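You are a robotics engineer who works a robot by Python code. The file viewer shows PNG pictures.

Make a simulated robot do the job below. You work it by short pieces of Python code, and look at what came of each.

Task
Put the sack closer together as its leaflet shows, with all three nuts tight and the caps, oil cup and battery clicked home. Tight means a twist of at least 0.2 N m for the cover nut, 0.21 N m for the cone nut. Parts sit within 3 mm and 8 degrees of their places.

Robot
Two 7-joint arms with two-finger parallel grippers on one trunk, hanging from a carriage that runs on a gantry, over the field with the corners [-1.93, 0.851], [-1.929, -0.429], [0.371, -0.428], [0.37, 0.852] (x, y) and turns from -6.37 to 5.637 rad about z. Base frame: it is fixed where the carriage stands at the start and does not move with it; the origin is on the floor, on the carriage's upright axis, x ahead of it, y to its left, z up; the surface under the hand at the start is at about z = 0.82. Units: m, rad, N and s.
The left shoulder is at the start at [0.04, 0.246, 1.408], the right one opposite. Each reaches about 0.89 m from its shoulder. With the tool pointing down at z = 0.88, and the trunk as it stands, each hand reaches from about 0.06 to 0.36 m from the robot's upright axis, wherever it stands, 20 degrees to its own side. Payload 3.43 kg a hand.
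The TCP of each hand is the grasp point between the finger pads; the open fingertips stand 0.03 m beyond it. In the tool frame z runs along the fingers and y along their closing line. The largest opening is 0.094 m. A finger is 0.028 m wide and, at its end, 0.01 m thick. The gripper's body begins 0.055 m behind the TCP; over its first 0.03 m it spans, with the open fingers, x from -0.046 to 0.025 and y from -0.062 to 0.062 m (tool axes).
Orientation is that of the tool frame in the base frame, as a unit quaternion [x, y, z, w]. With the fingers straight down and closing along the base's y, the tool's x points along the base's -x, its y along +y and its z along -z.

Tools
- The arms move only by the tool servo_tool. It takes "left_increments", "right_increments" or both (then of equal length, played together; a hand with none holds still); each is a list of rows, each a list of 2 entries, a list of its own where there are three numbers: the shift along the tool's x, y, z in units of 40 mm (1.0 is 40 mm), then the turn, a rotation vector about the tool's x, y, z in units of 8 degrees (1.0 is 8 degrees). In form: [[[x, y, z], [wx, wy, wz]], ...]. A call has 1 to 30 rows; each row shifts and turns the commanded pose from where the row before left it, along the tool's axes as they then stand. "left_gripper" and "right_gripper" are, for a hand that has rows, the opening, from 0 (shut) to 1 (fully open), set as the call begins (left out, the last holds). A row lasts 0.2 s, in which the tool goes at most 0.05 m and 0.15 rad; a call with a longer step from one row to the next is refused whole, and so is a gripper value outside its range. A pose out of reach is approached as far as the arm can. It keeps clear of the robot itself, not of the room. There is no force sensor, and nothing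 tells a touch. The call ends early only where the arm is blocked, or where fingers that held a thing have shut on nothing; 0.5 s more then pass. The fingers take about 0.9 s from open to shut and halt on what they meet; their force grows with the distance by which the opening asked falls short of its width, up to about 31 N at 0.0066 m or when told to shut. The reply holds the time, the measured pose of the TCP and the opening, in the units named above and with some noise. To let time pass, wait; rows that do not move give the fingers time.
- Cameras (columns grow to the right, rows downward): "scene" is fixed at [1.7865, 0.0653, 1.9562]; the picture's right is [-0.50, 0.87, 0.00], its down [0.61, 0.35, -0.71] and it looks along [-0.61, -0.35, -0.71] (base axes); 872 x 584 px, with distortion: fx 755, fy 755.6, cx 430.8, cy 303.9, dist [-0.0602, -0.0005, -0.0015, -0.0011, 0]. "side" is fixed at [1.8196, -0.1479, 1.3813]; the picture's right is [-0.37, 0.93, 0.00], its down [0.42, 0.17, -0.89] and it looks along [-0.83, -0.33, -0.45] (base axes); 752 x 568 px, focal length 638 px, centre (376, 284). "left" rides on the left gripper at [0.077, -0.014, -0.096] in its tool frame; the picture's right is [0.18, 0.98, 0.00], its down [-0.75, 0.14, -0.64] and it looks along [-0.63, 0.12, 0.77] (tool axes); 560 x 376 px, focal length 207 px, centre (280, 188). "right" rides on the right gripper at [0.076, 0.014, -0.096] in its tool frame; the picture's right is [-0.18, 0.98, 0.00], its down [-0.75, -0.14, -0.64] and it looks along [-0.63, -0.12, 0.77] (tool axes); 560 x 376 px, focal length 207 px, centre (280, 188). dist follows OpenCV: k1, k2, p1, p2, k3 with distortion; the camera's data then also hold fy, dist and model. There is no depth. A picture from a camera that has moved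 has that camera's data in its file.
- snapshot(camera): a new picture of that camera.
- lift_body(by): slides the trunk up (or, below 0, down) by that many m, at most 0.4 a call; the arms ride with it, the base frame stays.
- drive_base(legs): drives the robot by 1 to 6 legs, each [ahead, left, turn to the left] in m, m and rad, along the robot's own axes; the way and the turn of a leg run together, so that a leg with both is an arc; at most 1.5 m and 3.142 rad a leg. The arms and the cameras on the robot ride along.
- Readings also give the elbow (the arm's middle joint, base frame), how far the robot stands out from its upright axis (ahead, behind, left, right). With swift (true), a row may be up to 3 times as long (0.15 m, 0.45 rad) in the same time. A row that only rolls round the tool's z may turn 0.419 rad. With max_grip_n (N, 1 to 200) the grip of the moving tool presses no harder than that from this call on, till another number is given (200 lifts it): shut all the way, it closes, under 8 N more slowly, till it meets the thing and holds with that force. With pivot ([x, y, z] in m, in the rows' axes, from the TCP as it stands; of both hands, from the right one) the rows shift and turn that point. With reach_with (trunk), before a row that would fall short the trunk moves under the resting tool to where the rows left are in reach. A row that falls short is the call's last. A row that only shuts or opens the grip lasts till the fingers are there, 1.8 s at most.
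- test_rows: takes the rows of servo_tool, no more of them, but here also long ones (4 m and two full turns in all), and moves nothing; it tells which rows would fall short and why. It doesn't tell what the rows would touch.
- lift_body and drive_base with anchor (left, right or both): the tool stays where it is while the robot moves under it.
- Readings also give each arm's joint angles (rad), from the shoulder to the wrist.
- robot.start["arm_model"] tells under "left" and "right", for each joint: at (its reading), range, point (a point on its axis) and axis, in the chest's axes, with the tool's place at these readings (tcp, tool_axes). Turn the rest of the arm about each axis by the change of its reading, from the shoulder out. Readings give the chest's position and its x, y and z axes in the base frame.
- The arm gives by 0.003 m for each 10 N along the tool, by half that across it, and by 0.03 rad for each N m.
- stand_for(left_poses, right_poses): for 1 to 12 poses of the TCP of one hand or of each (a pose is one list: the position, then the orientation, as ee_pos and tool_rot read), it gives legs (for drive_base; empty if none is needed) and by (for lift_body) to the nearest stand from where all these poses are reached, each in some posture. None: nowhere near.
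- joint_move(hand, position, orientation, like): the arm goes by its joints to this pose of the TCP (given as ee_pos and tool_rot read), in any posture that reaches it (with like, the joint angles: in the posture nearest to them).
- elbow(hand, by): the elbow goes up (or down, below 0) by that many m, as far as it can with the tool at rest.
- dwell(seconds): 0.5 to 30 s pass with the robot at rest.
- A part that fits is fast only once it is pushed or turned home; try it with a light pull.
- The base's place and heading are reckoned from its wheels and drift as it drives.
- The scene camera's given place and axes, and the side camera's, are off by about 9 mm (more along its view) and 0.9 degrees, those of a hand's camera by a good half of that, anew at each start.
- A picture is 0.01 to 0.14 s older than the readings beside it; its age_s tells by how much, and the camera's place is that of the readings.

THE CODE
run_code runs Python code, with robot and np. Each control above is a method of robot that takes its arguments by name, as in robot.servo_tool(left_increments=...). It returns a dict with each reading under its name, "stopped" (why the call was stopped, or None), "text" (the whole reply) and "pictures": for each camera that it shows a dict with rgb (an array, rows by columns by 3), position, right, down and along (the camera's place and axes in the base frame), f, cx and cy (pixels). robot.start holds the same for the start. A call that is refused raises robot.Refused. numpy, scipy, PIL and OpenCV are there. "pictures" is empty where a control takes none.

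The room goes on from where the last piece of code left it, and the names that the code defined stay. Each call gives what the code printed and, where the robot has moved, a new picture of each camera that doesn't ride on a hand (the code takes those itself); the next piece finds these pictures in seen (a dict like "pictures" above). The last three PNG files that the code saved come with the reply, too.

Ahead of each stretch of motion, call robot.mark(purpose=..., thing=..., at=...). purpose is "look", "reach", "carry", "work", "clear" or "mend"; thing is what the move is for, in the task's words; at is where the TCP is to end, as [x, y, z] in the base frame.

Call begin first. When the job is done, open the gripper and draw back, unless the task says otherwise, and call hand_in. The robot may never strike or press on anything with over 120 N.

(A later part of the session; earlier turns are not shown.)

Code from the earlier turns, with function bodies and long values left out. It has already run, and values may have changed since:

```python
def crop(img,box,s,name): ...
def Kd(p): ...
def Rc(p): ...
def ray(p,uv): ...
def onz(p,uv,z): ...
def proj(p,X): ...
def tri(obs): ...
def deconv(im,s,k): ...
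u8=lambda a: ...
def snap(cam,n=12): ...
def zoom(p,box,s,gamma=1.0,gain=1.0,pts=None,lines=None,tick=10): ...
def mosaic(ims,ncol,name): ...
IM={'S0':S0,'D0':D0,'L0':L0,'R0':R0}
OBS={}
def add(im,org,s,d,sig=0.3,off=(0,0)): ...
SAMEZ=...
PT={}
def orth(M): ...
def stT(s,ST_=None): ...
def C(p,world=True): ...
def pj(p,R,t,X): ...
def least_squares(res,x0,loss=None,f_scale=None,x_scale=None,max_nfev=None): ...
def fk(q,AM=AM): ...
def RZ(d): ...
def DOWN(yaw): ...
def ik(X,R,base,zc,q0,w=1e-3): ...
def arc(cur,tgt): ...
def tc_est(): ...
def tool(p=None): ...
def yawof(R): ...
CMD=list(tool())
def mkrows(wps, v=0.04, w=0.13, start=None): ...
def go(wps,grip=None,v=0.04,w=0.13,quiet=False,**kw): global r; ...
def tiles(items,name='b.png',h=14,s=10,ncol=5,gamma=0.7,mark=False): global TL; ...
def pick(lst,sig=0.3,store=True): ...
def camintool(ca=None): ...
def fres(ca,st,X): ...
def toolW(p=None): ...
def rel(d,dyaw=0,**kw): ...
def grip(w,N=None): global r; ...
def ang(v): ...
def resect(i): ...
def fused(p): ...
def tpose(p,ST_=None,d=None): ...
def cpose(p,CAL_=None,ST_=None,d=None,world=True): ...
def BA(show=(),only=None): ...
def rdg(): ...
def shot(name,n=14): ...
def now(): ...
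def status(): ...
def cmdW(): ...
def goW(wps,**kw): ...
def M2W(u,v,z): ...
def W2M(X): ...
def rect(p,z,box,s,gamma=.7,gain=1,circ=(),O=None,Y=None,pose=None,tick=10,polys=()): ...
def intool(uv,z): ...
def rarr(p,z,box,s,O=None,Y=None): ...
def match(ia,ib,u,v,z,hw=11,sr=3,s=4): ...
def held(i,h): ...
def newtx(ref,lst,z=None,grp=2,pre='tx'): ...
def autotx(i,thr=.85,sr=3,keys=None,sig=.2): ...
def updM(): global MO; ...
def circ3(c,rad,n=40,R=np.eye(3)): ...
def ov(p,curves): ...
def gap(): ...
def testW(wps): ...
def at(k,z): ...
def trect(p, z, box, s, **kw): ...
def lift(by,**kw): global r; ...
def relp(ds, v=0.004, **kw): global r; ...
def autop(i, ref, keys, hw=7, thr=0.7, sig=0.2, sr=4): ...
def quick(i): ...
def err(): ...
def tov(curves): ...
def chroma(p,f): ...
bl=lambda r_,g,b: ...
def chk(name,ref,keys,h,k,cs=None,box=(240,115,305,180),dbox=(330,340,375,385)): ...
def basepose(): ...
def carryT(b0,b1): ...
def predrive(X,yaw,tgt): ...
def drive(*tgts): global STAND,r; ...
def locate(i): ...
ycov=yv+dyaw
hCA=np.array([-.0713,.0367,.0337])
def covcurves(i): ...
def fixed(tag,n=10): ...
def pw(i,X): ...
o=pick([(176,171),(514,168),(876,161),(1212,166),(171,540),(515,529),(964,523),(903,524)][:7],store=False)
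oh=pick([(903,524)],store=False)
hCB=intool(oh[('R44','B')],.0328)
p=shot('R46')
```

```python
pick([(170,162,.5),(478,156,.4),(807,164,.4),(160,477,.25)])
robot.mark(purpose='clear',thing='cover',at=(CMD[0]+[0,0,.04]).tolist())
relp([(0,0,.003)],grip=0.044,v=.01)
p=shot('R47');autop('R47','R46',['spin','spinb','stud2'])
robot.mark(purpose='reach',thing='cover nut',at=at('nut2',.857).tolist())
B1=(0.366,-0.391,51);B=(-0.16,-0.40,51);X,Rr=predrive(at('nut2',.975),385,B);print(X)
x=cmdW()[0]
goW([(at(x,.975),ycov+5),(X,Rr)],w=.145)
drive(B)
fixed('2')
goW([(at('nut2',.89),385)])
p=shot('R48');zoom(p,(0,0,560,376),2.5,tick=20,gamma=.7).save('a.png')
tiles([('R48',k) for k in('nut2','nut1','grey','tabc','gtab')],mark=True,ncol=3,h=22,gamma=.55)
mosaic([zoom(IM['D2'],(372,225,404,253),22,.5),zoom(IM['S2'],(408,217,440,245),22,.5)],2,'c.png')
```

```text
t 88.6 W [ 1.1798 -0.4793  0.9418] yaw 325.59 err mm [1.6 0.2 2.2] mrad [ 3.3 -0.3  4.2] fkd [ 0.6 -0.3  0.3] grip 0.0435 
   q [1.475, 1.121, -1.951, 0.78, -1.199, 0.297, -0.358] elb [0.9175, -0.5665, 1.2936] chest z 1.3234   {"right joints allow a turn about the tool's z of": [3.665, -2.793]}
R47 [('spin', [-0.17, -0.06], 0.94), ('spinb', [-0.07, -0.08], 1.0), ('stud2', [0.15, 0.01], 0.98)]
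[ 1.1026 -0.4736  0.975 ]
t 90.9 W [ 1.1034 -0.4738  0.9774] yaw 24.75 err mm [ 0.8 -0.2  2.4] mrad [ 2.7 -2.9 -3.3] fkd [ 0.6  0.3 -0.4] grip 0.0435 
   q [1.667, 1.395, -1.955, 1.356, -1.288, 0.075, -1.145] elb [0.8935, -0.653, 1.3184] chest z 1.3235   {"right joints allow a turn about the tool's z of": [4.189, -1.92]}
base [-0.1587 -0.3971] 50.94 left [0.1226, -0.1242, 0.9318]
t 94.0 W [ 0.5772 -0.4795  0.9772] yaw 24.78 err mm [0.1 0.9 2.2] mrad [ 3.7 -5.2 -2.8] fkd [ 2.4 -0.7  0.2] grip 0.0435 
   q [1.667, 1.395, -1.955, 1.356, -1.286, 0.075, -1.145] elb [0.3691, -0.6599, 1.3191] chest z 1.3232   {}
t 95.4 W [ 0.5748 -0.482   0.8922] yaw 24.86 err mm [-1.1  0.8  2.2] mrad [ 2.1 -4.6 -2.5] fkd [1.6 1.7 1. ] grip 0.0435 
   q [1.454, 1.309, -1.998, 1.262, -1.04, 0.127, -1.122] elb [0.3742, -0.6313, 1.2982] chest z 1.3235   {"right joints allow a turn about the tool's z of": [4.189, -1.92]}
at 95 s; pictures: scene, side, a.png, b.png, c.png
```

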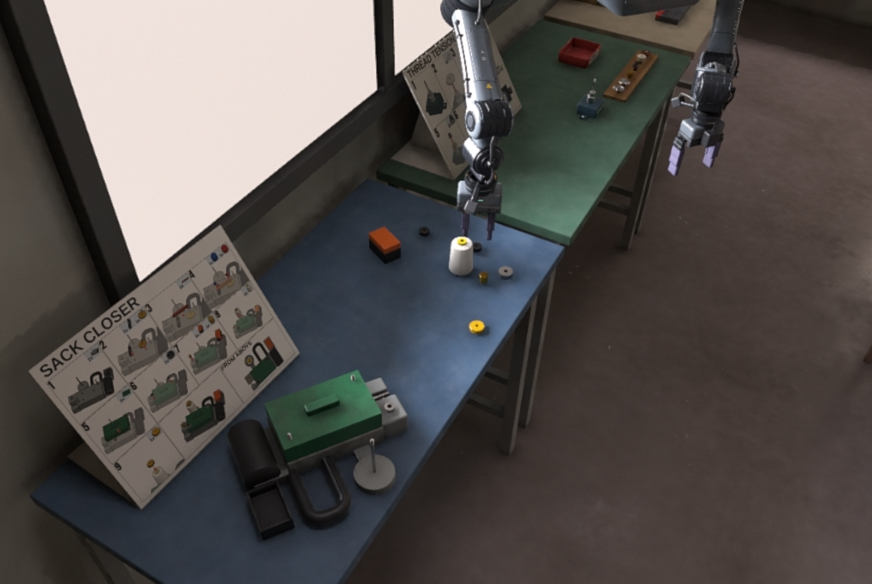

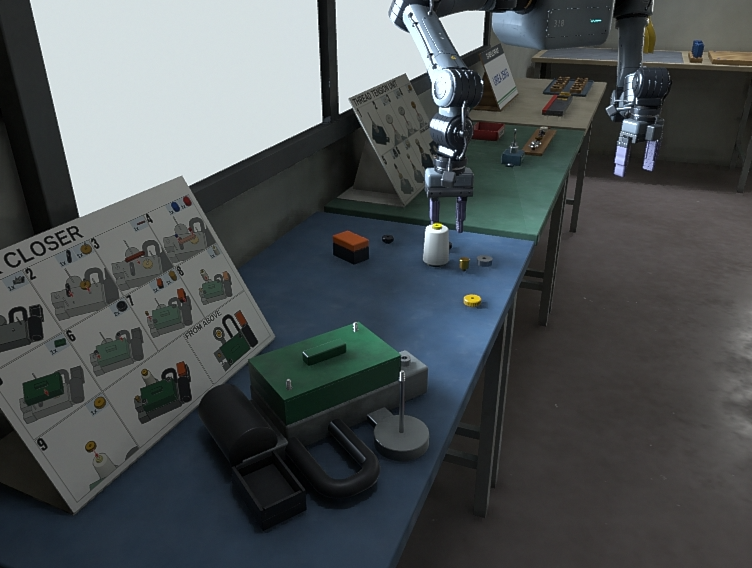

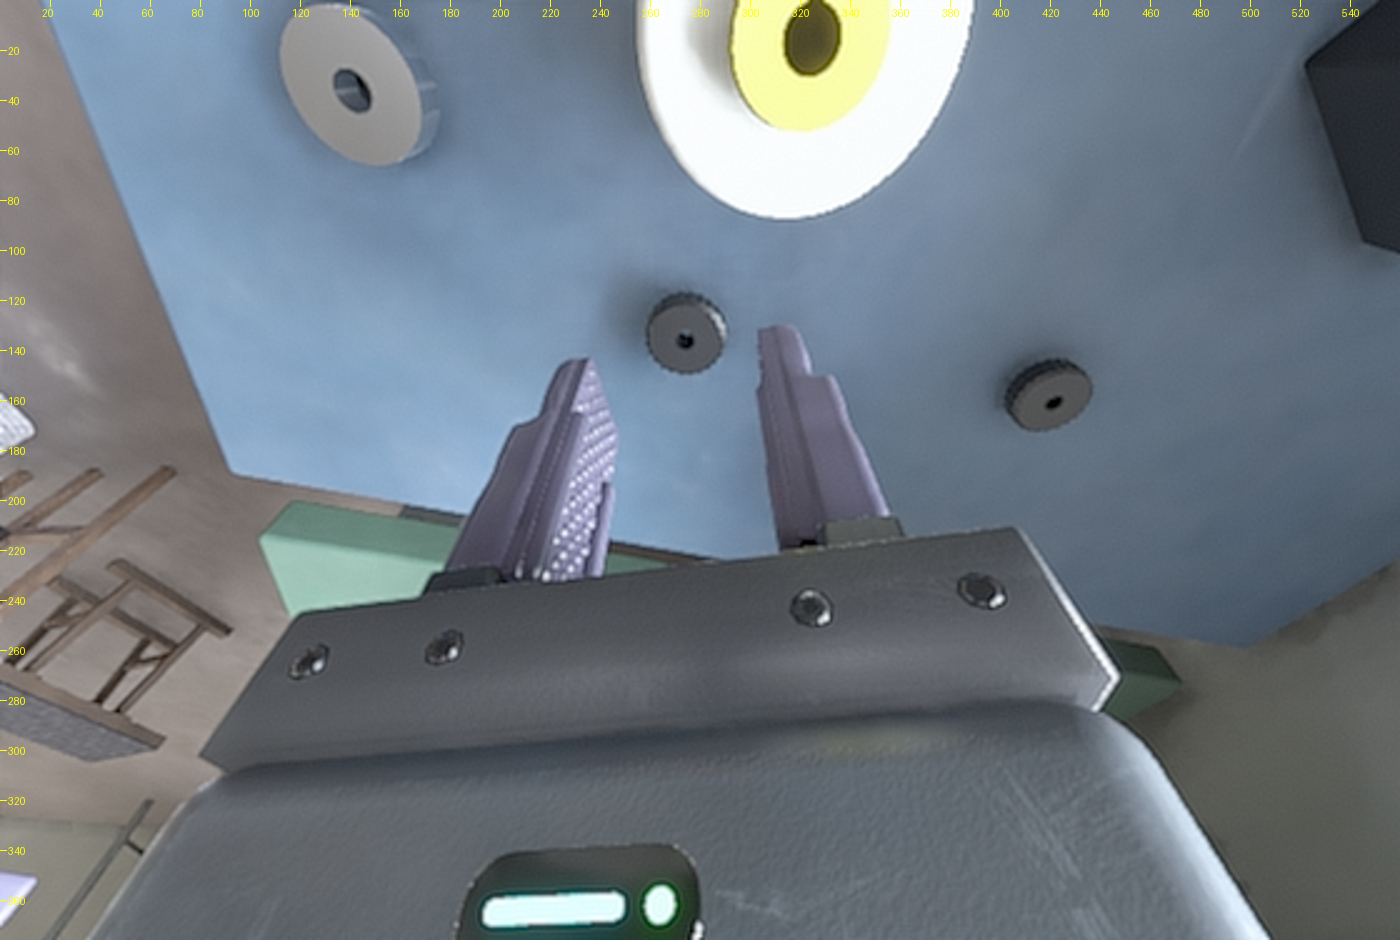

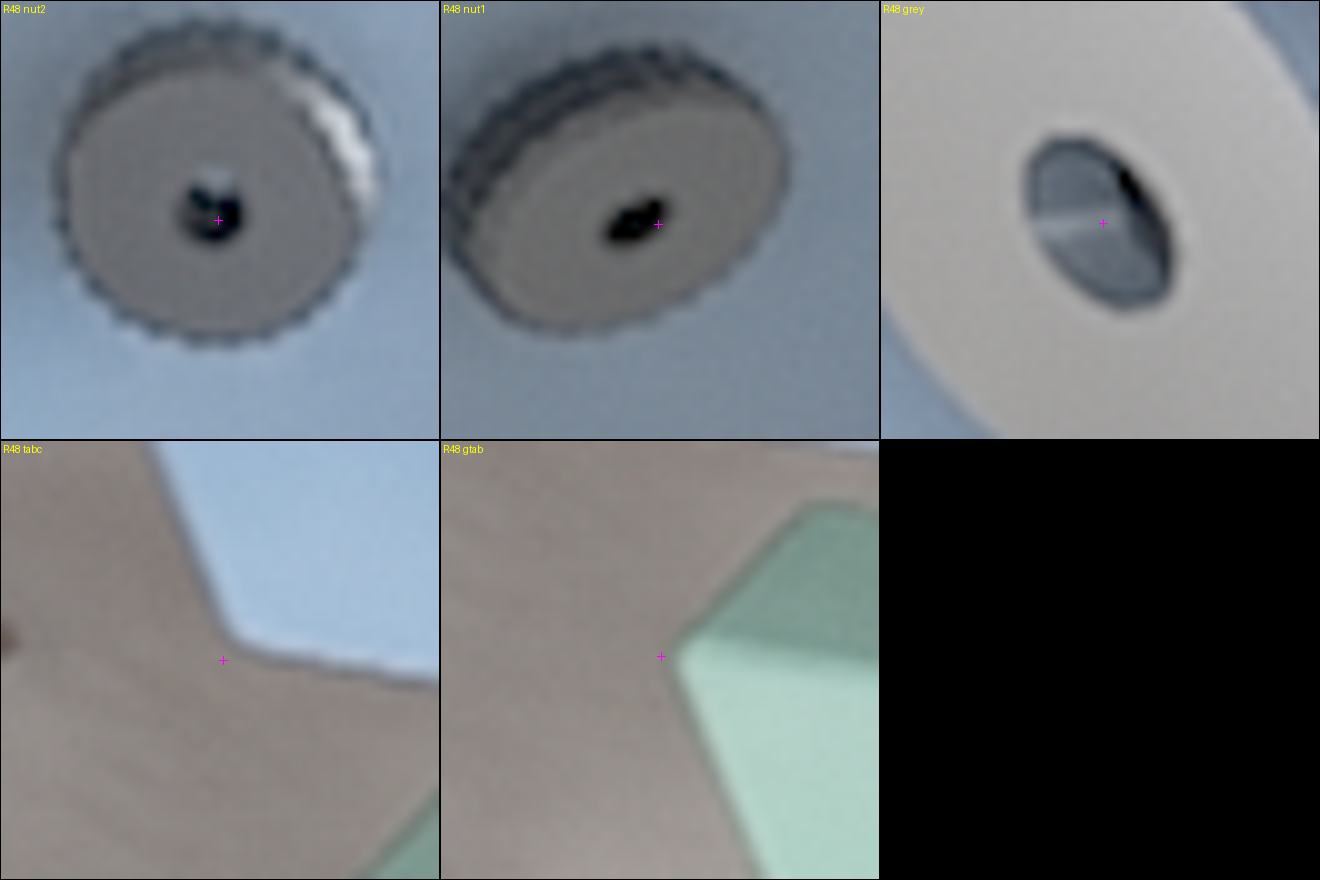

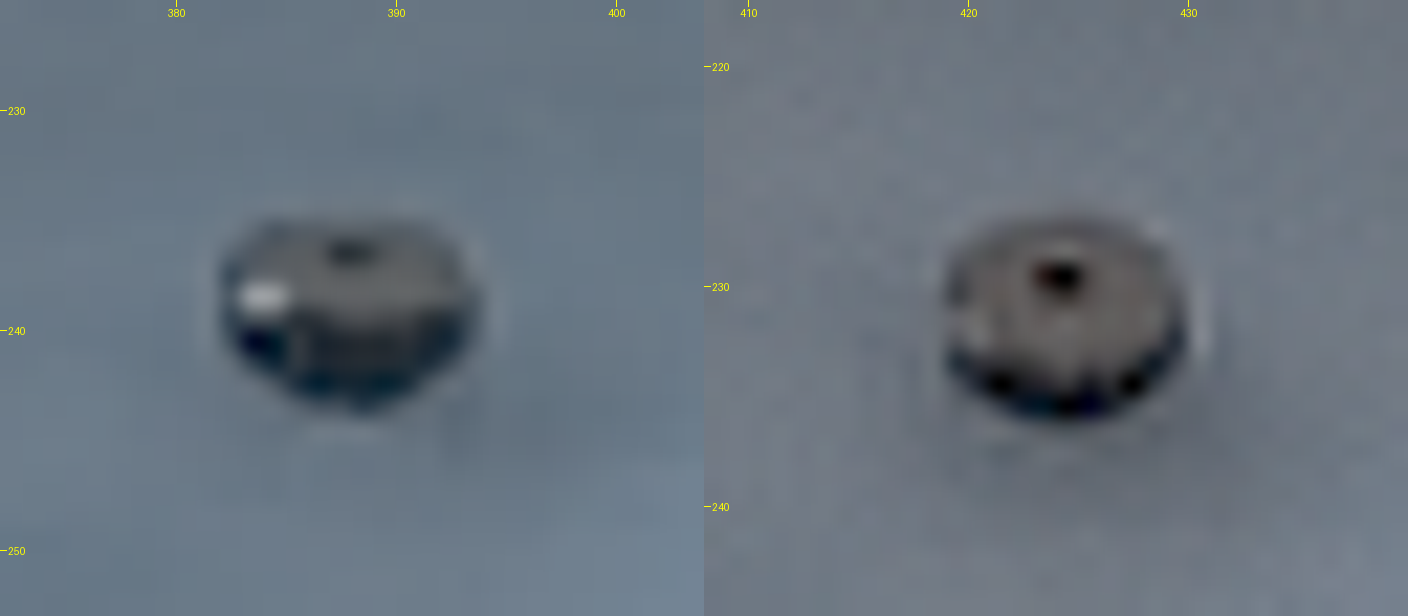

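```python
pick([(213,205,.25),(634,213,.3),(1100,222,.2),(232,648,.5),(676,645,.8)])
OBS[('R48','cone')]=(np.array([812/2.5,36/2.5]),.5)
for i in('S0','D0','R0'):
    for k in('nut1','nut2'):
        if (i,k) in OBS: OBS[(i,k)]=(OBS[(i,k)][0]+([0,.4] if i!='R0' else [0,-.4]),.4)
BA(['nut1','nut2','cone','stud1','stud2','spin','tabc'],only=['R46','R48']);updM()
e=tpose(IM['R48'])[0]-cmdW()[0];print(e)
goW([(at('nut2',.8545)-.9*e,385)],v=.025)
grip(0)
p=shot('R49');autop('R49','R48',['nut1','grey'],hw=10);quick('R49');zn=tpose(p)[0][2]-PT['nut2'][2];print(zn,tpose(p)[0])
trect(p,zn,(-18,-22,18,18),20,circ=[(0,0,13),(0,0,3.2)],tick=2,gamma=.5).save('a.png')
```

```text
chi2 384.2 dof 719
right [ 3.88  2.45  0.91  4.8   5.57 -6.36] sd [0.1 0.4 0.6 0.9 0.8 0.8] stands {1: [-2.4, 0.6, 0.4], 2: [-3.1, 0.2, 1.0], 3: [-2.2, 1.0, -0.2], 4: [-2.0, 2.5, -2.9]}
R46 rms 0.3 d [ 0.1 -0.1  0.   0.   0.6  0.2] []
R48 rms 0.22 d [-0.   0.   0.8  0.8  0.5 -0.1] []
nut1 [ 0.5859 -0.6149  0.8333] [1.3 1.  1. ]
nut2 [ 0.5759 -0.4829  0.8333] [1.1 0.8 1. ]
cone [ 0.6533 -0.4824  0.9054] [1.1 0.9 0.8]
stud1 [ 1.0993 -0.4692  0.9207] [1.2 1.6 0.7]
stud2 [ 1.2596 -0.4909  0.9207] [1.3 1.9 0.7]
spin [ 1.2067 -0.3593  0.9326] [1.2 1.8 0.7]
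tabc [ 0.4594 -0.3092  0.8209] [0.9 0.7 0.7]
[-0.0011  0.0008  0.003 ]
t 96.4 W [ 0.5764 -0.4819  0.8547] yaw 24.73 err mm [-0.5  1.8  2.9] mrad [ 3.1 -3.5 -4.6] fkd [ 1.   1.4 -0.1] grip 0.0435 
   q [1.353, 1.244, -2.011, 1.182, -0.935, 0.164, -1.108] elb [0.3808, -0.6188, 1.2824] chest z 1.3235   {"right joints allow a turn about the tool's z of": [4.189, -2.094]}
t 97.3 W [ 0.5765 -0.4818  0.8547] yaw 24.77 err mm [-0.4  1.8  2.9] mrad [ 3.2 -3.8 -4. ] fkd [1.2 2.5 0.5] grip 0.0246 
   q [1.353, 1.244, -2.009, 1.182, -0.935, 0.164, -1.11] elb [0.3803, -0.6145, 1.2791] chest z 1.3235   {"right joints allow a turn about the tool's z of": [4.189, -2.094]}
R49 [('nut1', [0.08, 0.53], 1.0), ('grey', [0.5, -0.25], 0.93)]
R49 n 2 rms 0.03 d [-0.1  0.2  0.5 -0.  -0.1  0.3]
0.02191436528789903 [ 0.5764 -0.4816  0.8552]
at 97 s; pictures: scene, side, a.png
```

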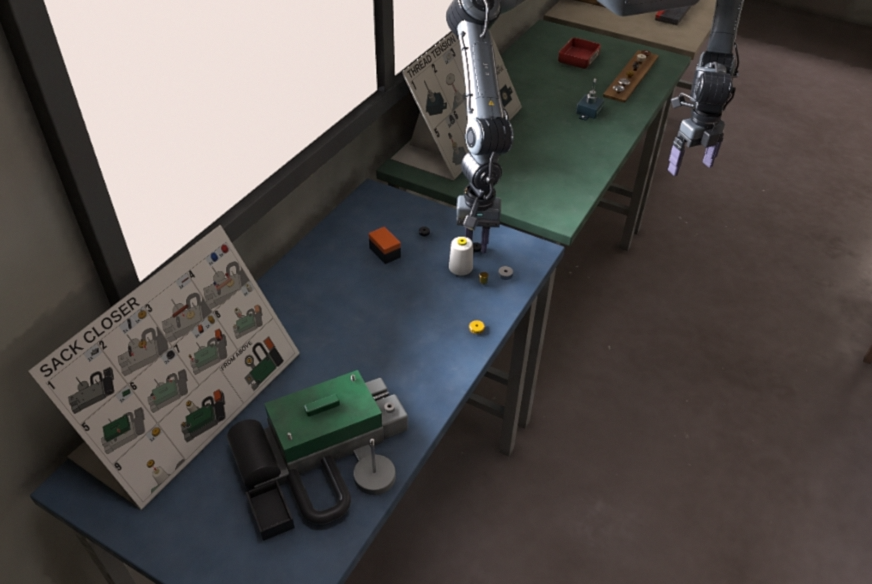

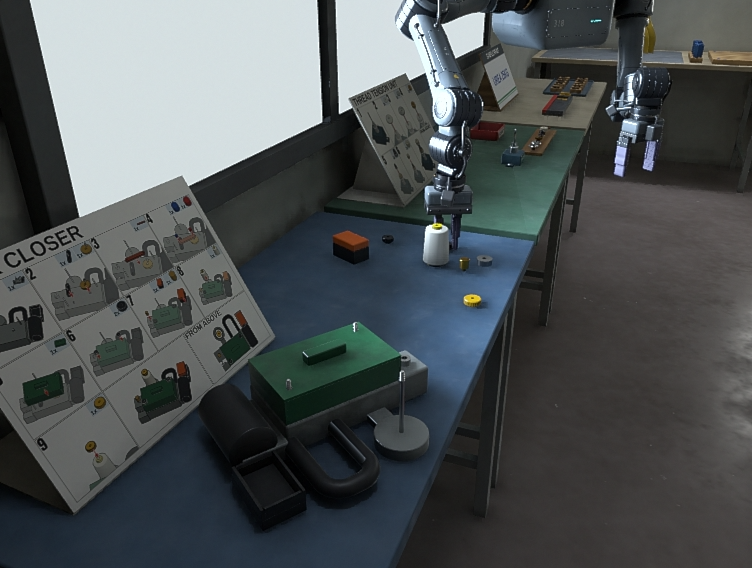

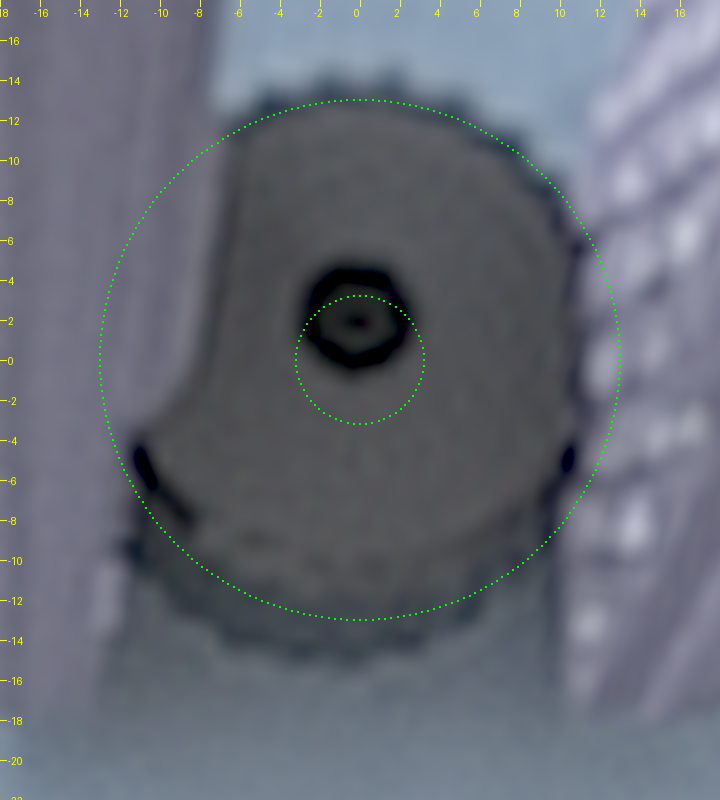

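```python
hn=np.array([-.0015,.0002,.0212]);HN=.0132
robot.mark(purpose='carry',thing='cover nut',at=at('stud1',.952).tolist())
Y0=465
X,Rr=predrive(at(PT['stud1']-DOWN(Y0)@hn,.978),Y0,B1);print(X)
x=cmdW()[0]
goW([(at(x,.905),392),(X,Rr)],w=.145)
drive(B1)
p=shot('R50');zoom(p,(0,0,560,376),2.5,tick=20,gamma=.7).save('a.png')
ZC=0.9086
for k,(u,v) in dict(c1=(-88,-54.2),c2=(88,-54.2),c3=(88,54.2),c4=(-88,54.2)).items(): PT[k]=M2W(u,v,ZC)
tiles([('R50',k) for k in('stud1','oilsock','leafc','c1','c2','stud2')]+[(i,k) for i in('S2','D2') for k in('c1','c2','c3','c4')]+[('R47','c3')],mark=True,ncol=5,h=12,s=12,gamma=.6)
```

```text
[ 0.5726 -0.474   0.978 ]
t 100.2 W [ 0.5715 -0.4741  0.9793] yaw 104.74 err mm [-1.  -0.1  1.3] mrad [ 0.2 -3.2 -3.6] fkd [1.2 0.4 0.8] grip 0.0246 
   q [1.724, 1.388, -2.016, 1.381, -1.285, 0.08, -2.513] elb [0.3667, -0.6572, 1.3253] chest z 1.3237   {"right joints allow a turn about the tool's z of": [5.411, -0.524]}
base [ 0.3649 -0.3923] 50.94 left [0.6456, -0.1189, 0.933]
t 103.5 W [ 1.0971 -0.4695  0.9794] yaw 104.68 err mm [-0.4  1.8  1.4] mrad [ 0.3 -3.6 -4.6] fkd [ 1.2 -1.7 -0.7] grip 0.0246 
   q [1.724, 1.386, -2.016, 1.379, -1.285, 0.08, -2.512] elb [0.8918, -0.6523, 1.3234] chest z 1.3224   {}
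at 104 s; pictures: scene, side, a.png, b.png
```

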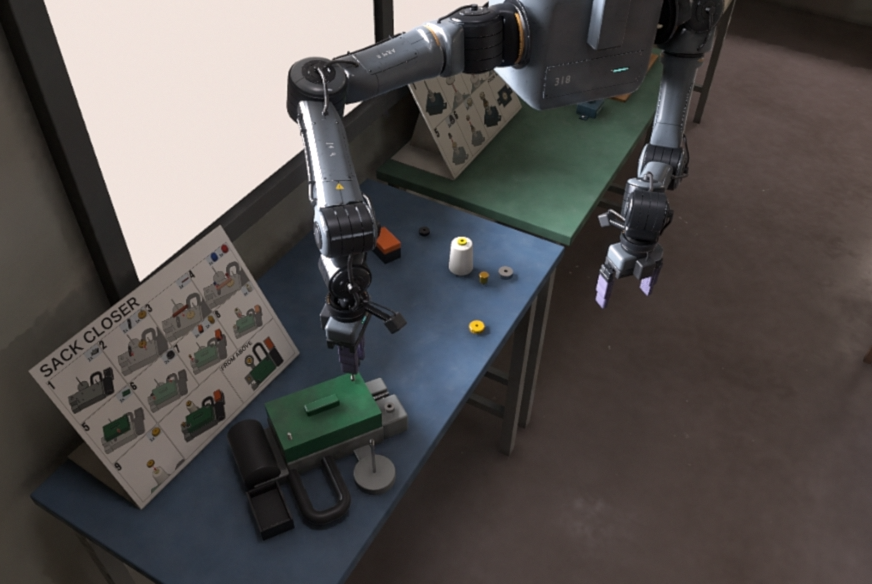

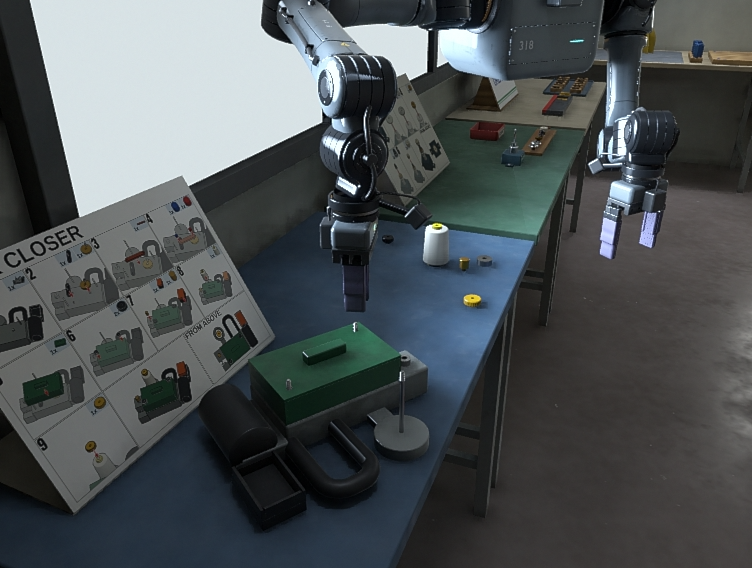

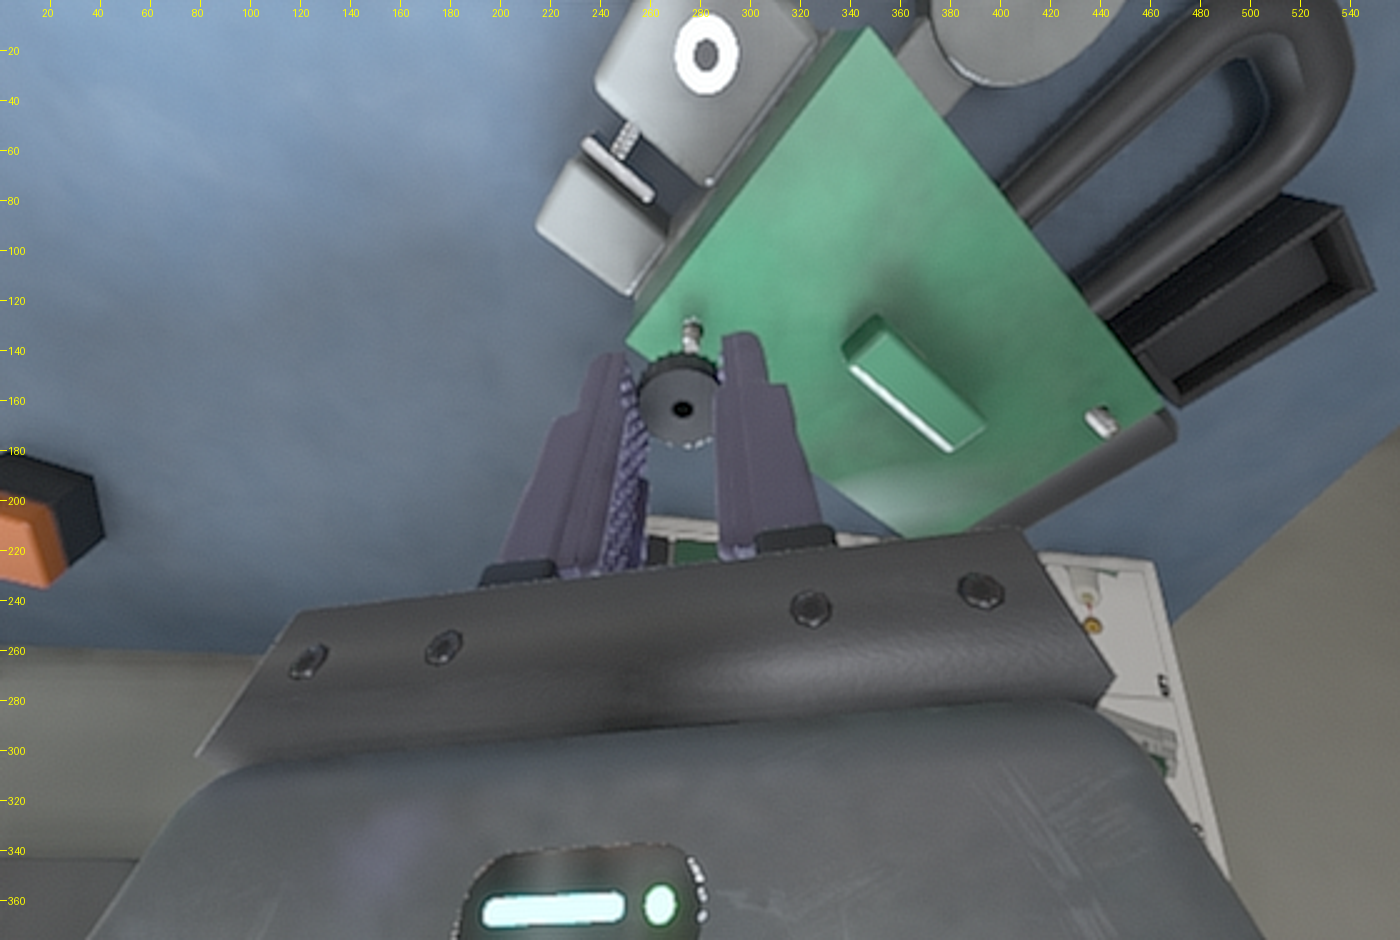

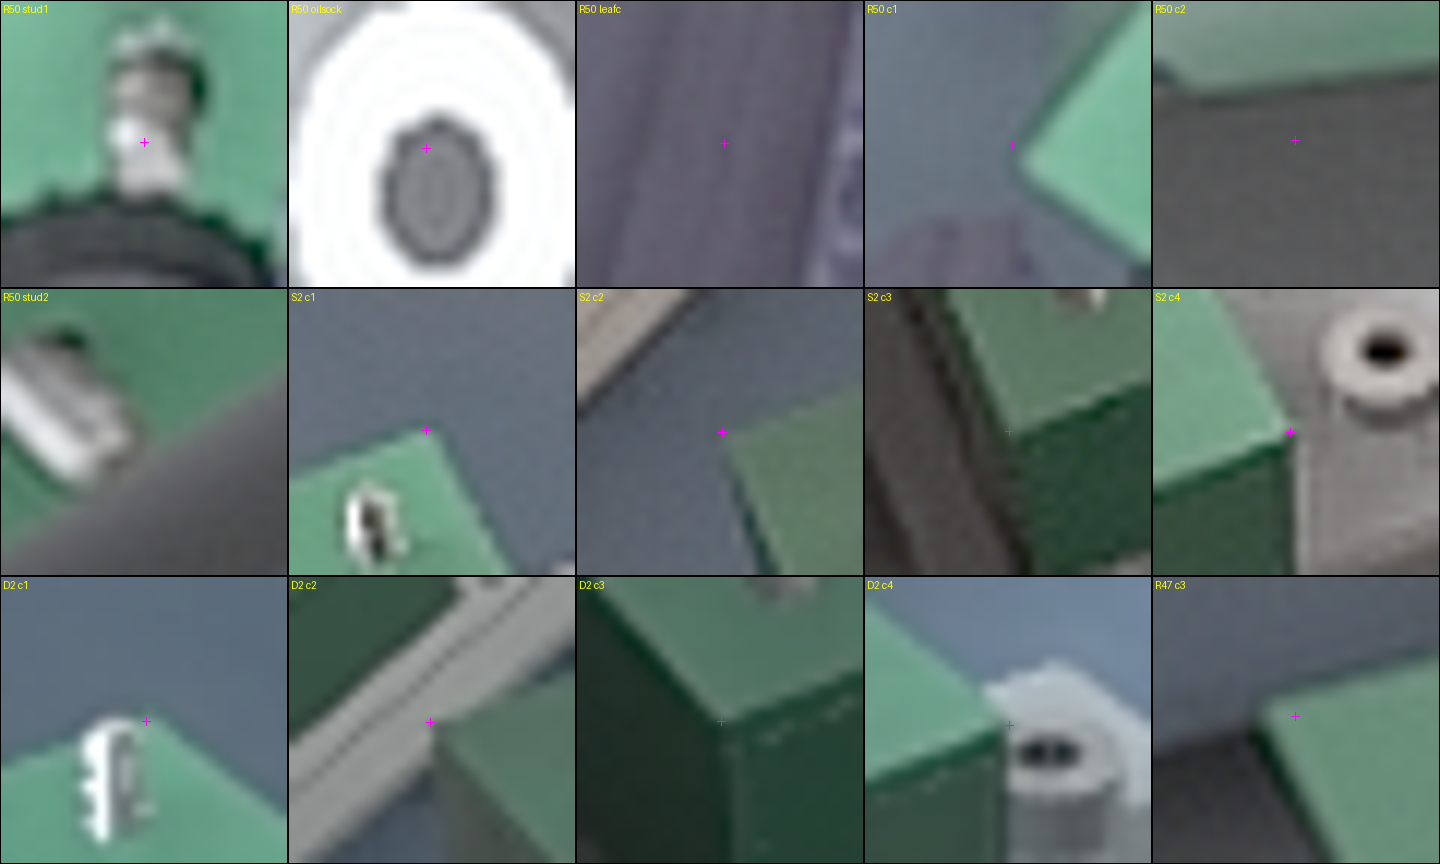

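```python
pick([(152,170,.5),(438,192,.2),(1014,162,.3),(105,452,.5),(431,424,.3),(722,440,.4),(1014,438,.4),(1294,432,.3),(148,714,.5),(433,729,.4),(724,724,.4),(1008,722,.4),(1256,710,.3)])
SAMEZ.append(['c1','c2','c3','c4'])
locate('R50')
PT['tray_o4']=PT['tray_o2']+PT['tray_o3']-PT['tray_o1']
tiles([('R50',k) for k in('c4','c3','tray_o1','tray_o2','tray_o3','tray_o4','tray_b2')],mark=True,ncol=4,h=14,s=12,gamma=.5)
```

```text
R50 n 4 rms 0.39 d [-0.  -0.   0.8 -0.1 -0.6  1.4] stand [-2.8 -1.8  3.6]
at 104 s; pictures: b.png
```

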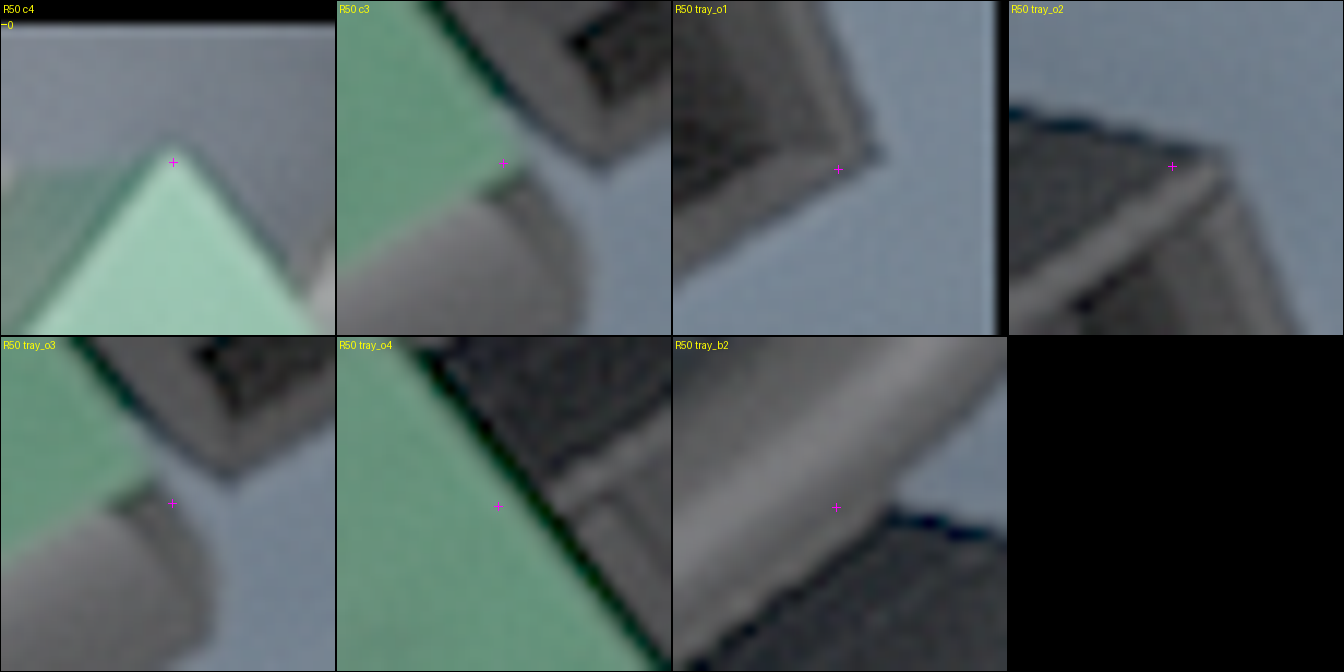

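```python
pick([(172,138,.3),(537,152,.5),(888,160,.4),(1225,151,.4),(230,488,.4)])
BA(['c1','c2','c3','c4','stud1','stud2','oilsock','tray_o1','tray_o2','tray_o3'],only=['R50','R47','R20','S2','D2','S0','D0']);updM()
print((PT['stud1']-held('R50',hn+[0,0,HN]))*1e3)
for k in['c1','c2','c3','c4','stud1','stud2','tray_o1','tray_o2','tray_o3']: print(k,W2M(PT[k]).round(1))
```

```text
chi2 429.9 dof 751
right [ 3.89  2.34  0.91  4.24  5.52 -6.59] sd [0.1 0.4 0.6 0.9 0.8 0.8] stands {1: [-2.2, 0.5, 0.5], 2: [-2.8, 0.1, 1.1], 3: [-2.0, 1.3, -0.7], 4: [-1.9, 2.4, -2.8], 5: [-2.6, 0.8, -0.1]}
S0 rms 0.23 d [0.] [('tray_o1', [-0.1, -0.9]), ('tray_b2', [0.6, 0.7])]
D0 rms 0.24 d [0.] [('tray_b2', [0.0, 0.6])]
R20 rms 0.3 d [ 0.4  0.6 -0.   0.9 -0.5 -0.6] []
R47 rms 0.33 d [-0.   0.1 -0.1  0.   0.6 -0.5] []
R50 rms 0.48 d [-0.   0.   0.5 -0.6  1.1 -0. ] [('stud2', [1.7, 0.2])]
S2 rms 0.17 d [0.] []
D2 rms 0.25 d [0.] []
c1 [ 1.0758 -0.4749  0.9088] [1.2 1.6 0.7]
c2 [ 1.2233 -0.5734  0.9088] [1.5 1.9 0.7]
c3 [ 1.2839 -0.4842  0.9087] [1.3 2.  0.7]
c4 [ 1.1371 -0.3851  0.9088] [1.2 1.7 0.7]
stud1 [ 1.0995 -0.4693  0.9205] [1.2 1.6 0.7]
stud2 [ 1.2597 -0.491   0.9204] [1.3 1.9 0.7]
oilsock [ 1.0981 -0.3948  0.8781] [1.2 1.6 0.7]
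tray_o1 [ 1.4013 -0.4518  0.8516] [1.4 2.2 0.7]
tray_o2 [ 1.356  -0.4214  0.8515] [1.3 2.1 0.7]
tray_o3 [ 1.3556 -0.5185  0.8516] [1.4 2.1 0.8]
[  2.0228  -0.3606 -24.9362]
c1 [-88.7 -54.2  39.6]
c2 [ 88.6 -52.4  39.6]
c3 [88.4 55.4 39.6]
c4 [-88.7  54.5  39.6]
stud1 [-72.4 -36.3  51.4]
stud2 [72.2 36.2 51.3]
tray_o1 [167.1 148.3 -17.6]
tray_o2 [112.6 147.9 -17.6]
tray_o3 [166.9  67.5 -17.5]
at 104 s; pictures: none, as the robot has not moved
```

```python
OBS[('R50','stud2')]=(OBS[('R50','stud2')][0],1.5)
rel([.002,-.0004,-.0215],v=.015)
p=shot('R51');KS=['c1','c4','oilsock','c3','tray_o1'];autop('R51','R50',KS,hw=6);quick('R51');print((PT['stud1']-held('R51',hn+[0,0,HN]))*1e3)
fixed('x',10)
cw=[(circ3(held('R51',hn+[0,0,HN]),.006),0),(circ3(PT['stud1'],.003),2),(circ3(at('stud1',ZC),.0035),2),(circ3(held('R51',hn),.003),1)]
mosaic([zoom(IM['Dx'],(338,300,374,336),16,.5,lines=ov(IM['Dx'],cw)),zoom(IM['Sx'],(335,355,371,391),16,.5,lines=ov(IM['Sx'],cw)),zoom(p,(240,120,312,192),8,.5,lines=ov(p,cw))],3,'a.png')
tiles([('R51',k) for k in KS],mark=True,h=12,s=12)
```

```text
t 104.5 W [ 1.0985 -0.4676  0.9591] yaw 104.85 err mm [-0.7  2.1  2.6] mrad [ 0.3 -2.1 -4.4] fkd [ 1.9  0.3 -1.6] grip 0.0246 
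   q [1.672, 1.363, -2.03, 1.351, -1.22, 0.096, -2.51] elb [0.8982, -0.6423, 1.3224] chest z 1.3224   {"right joints allow a turn about the tool's z of": [5.585, -0.524]}
R51 [('c1', None, 0.0), ('c4', [0.47, -0.98], 1.0), ('oilsock', [0.07, -0.53], 1.0), ('c3', [0.88, -0.34], 0.56), ('tray_o1', [3.4, -1.98], 0.49)]
R51 n 2 rms 0.33 d [ 0.3  0.7  0.3 -0.3 -0.2  2.2]
[-0.0802 -0.9809 -4.4915]
at 104 s; pictures: scene, side, a.png, b.png
```

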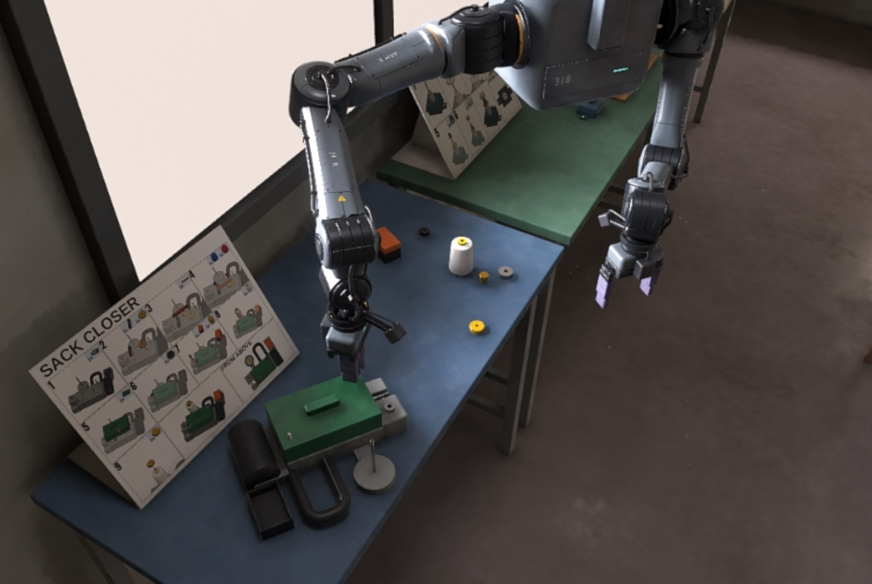

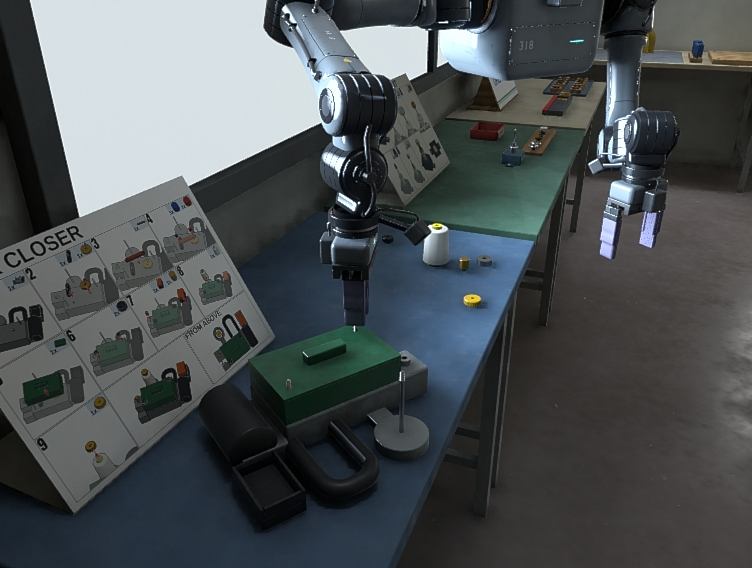

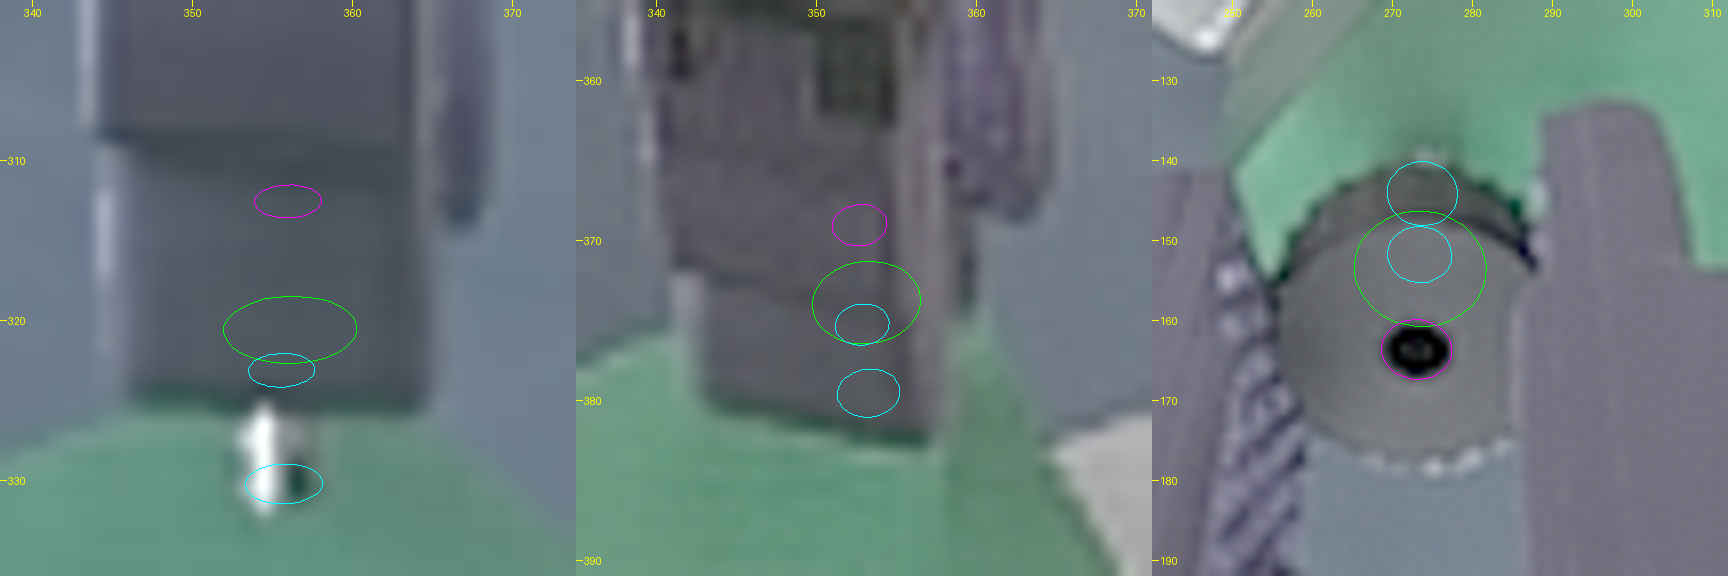

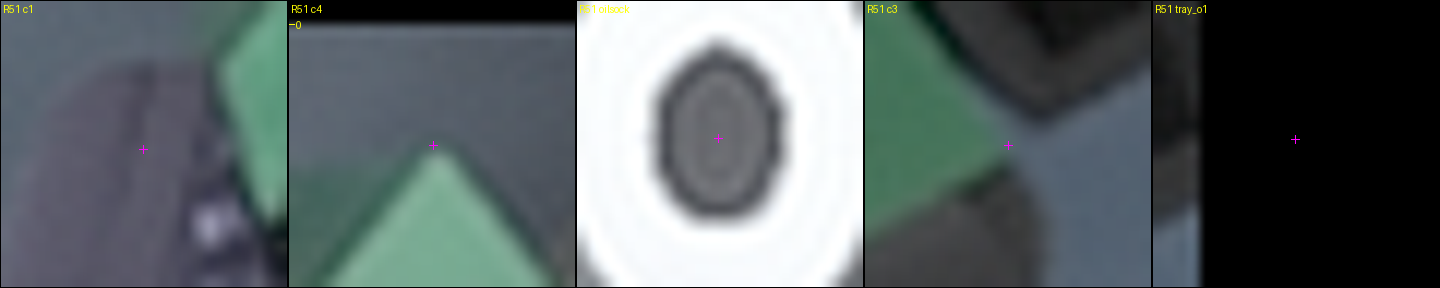

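```python
pick([(1014,147,.5)])
relp([(0,-.001,-.002),(0,0,-.007)],v=.004)
def look(name,ref,keys,h,k,n=8,**kw):
    p=shot(name,n);autop(name,ref,keys,**kw)
    if any(a==name for a,_ in OBS): quick(name)
    print('target-held',((PT[k]-held(name,h))*1e3).round(2));return p
p=look('R52','R51',['c4','oilsock','c3'],hn+[0,0,HN],'stud1',hw=6)
mosaic([zoom(IM[i],(240,120,312,192),9,.5) for i in('R51','R52')],2,'a.png')
```

```text
t 106.0 W [ 1.0988 -0.4686  0.9495] yaw 104.85 err mm [-0.4  2.1  2. ] mrad [ 2.8 -2.6 -4.4] fkd [ 0.5 -1.5 -1.9] grip 0.0246 
   q [1.648, 1.36, -2.035, 1.344, -1.192, 0.101, -2.512] elb [0.8947, -0.6462, 1.3181] chest z 1.3224   {"right joints allow a turn about the tool's z of": [5.585, -0.524]}
R52 [('c4', [1.41, -1.44], 0.98), ('oilsock', [0.55, -0.25], 0.98), ('c3', [-2.19, -1.34], 0.69)]
R52 n 2 rms 1.19 d [ 0.3  1.1  0.9 -2.2 -0.4  9.4]
target-held [-0.4  -0.44  4.51]
at 106 s; pictures: scene, side, a.png
```

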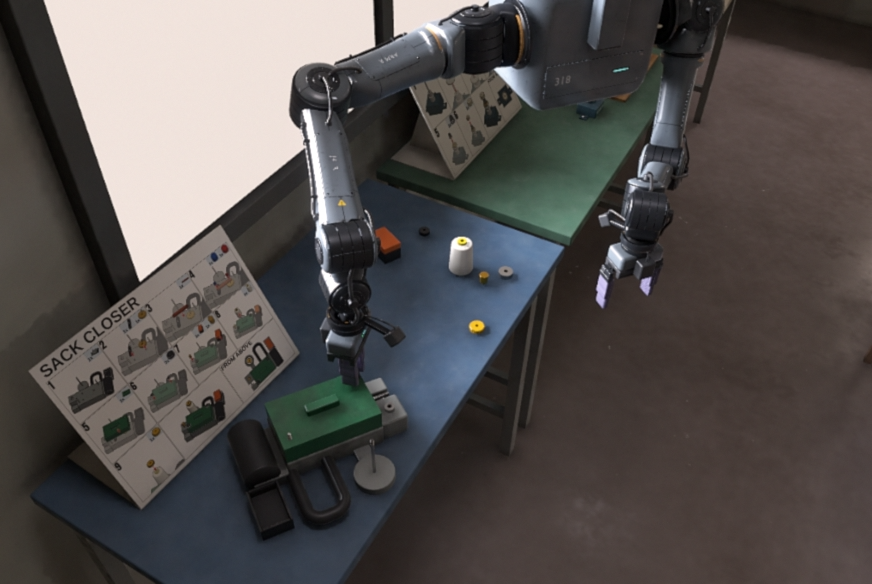

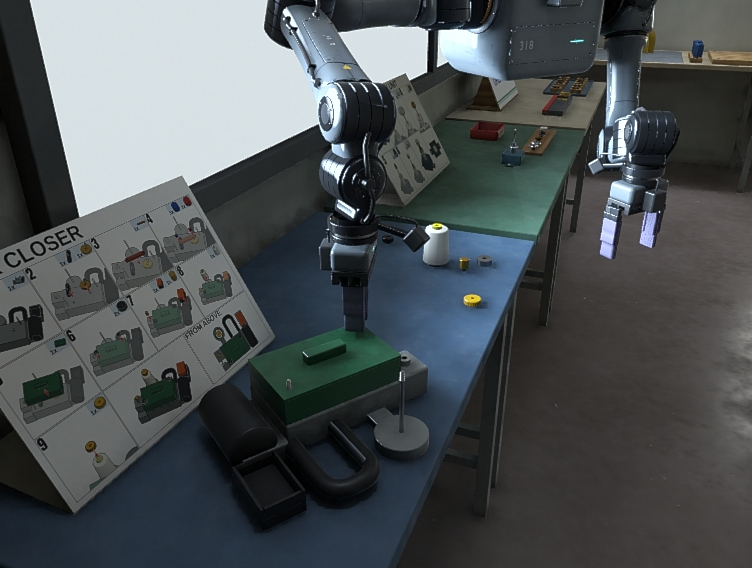

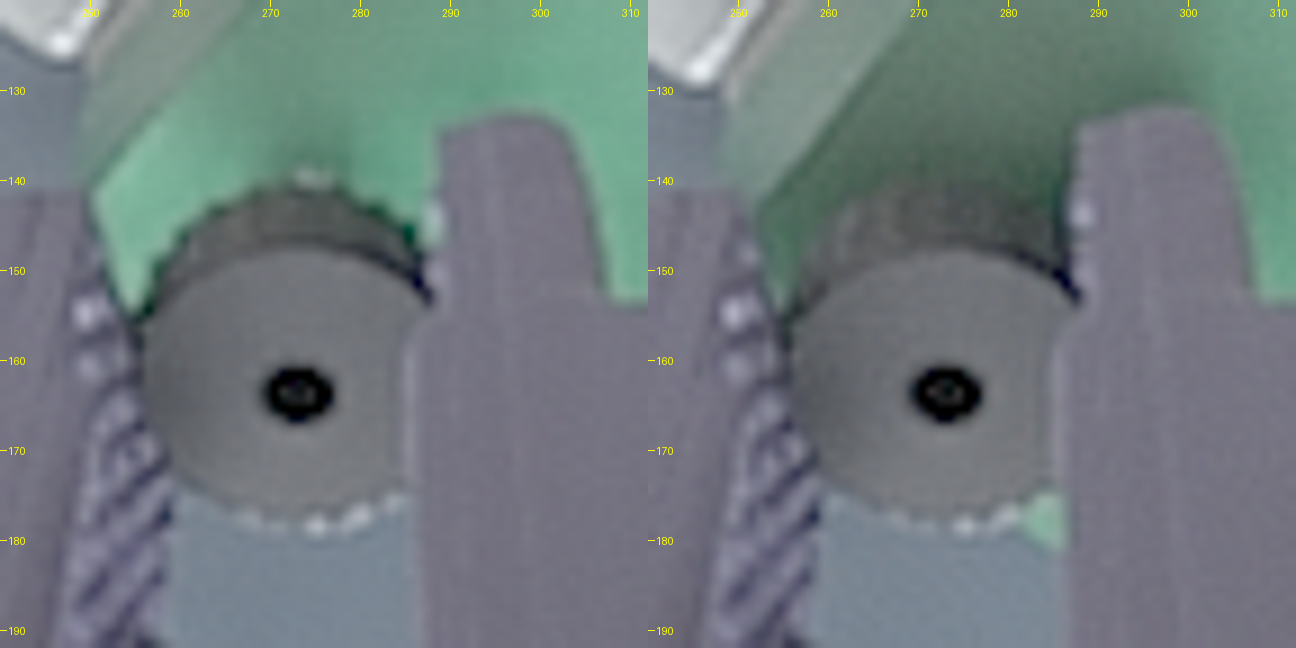

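```python
del OBS[('R52','c4')];quick('R52')
relp([(0,0,-.005)],v=.004)
p=look('R53','R52',['oilsock'],hn+[0,0,HN],'stud1',hw=6)
zoom(p,(0,0,560,376),2.5,tick=20,gamma=.7).save('a.png')
```

```text
R52 n 1 rms 0.0 d [-0.3  0.3 -0.   0.2  0.1  0.3]
t 106.7 W [ 1.0983 -0.4685  0.9484] yaw 104.74 err mm [-0.9  2.3  5.9] mrad [ 2.9 -3.  -6.4] fkd [ 1.7 -0.8 -1.8] grip 0.0246 
   q [1.642, 1.358, -2.033, 1.344, -1.187, 0.101, -2.508] elb [0.8947, -0.6462, 1.3181] chest z 1.3226   {"right joints allow a turn about the tool's z of": [5.585, -0.524]}
R53 [('oilsock', [0.03, -0.63], 1.0)]
R53 n 1 rms 0.03 d [ 0.3  0.5 -0.   0.2 -0.1 -0.3]
target-held [ 0.23 -0.04  6.53]
at 107 s; pictures: scene, side, a.png
```

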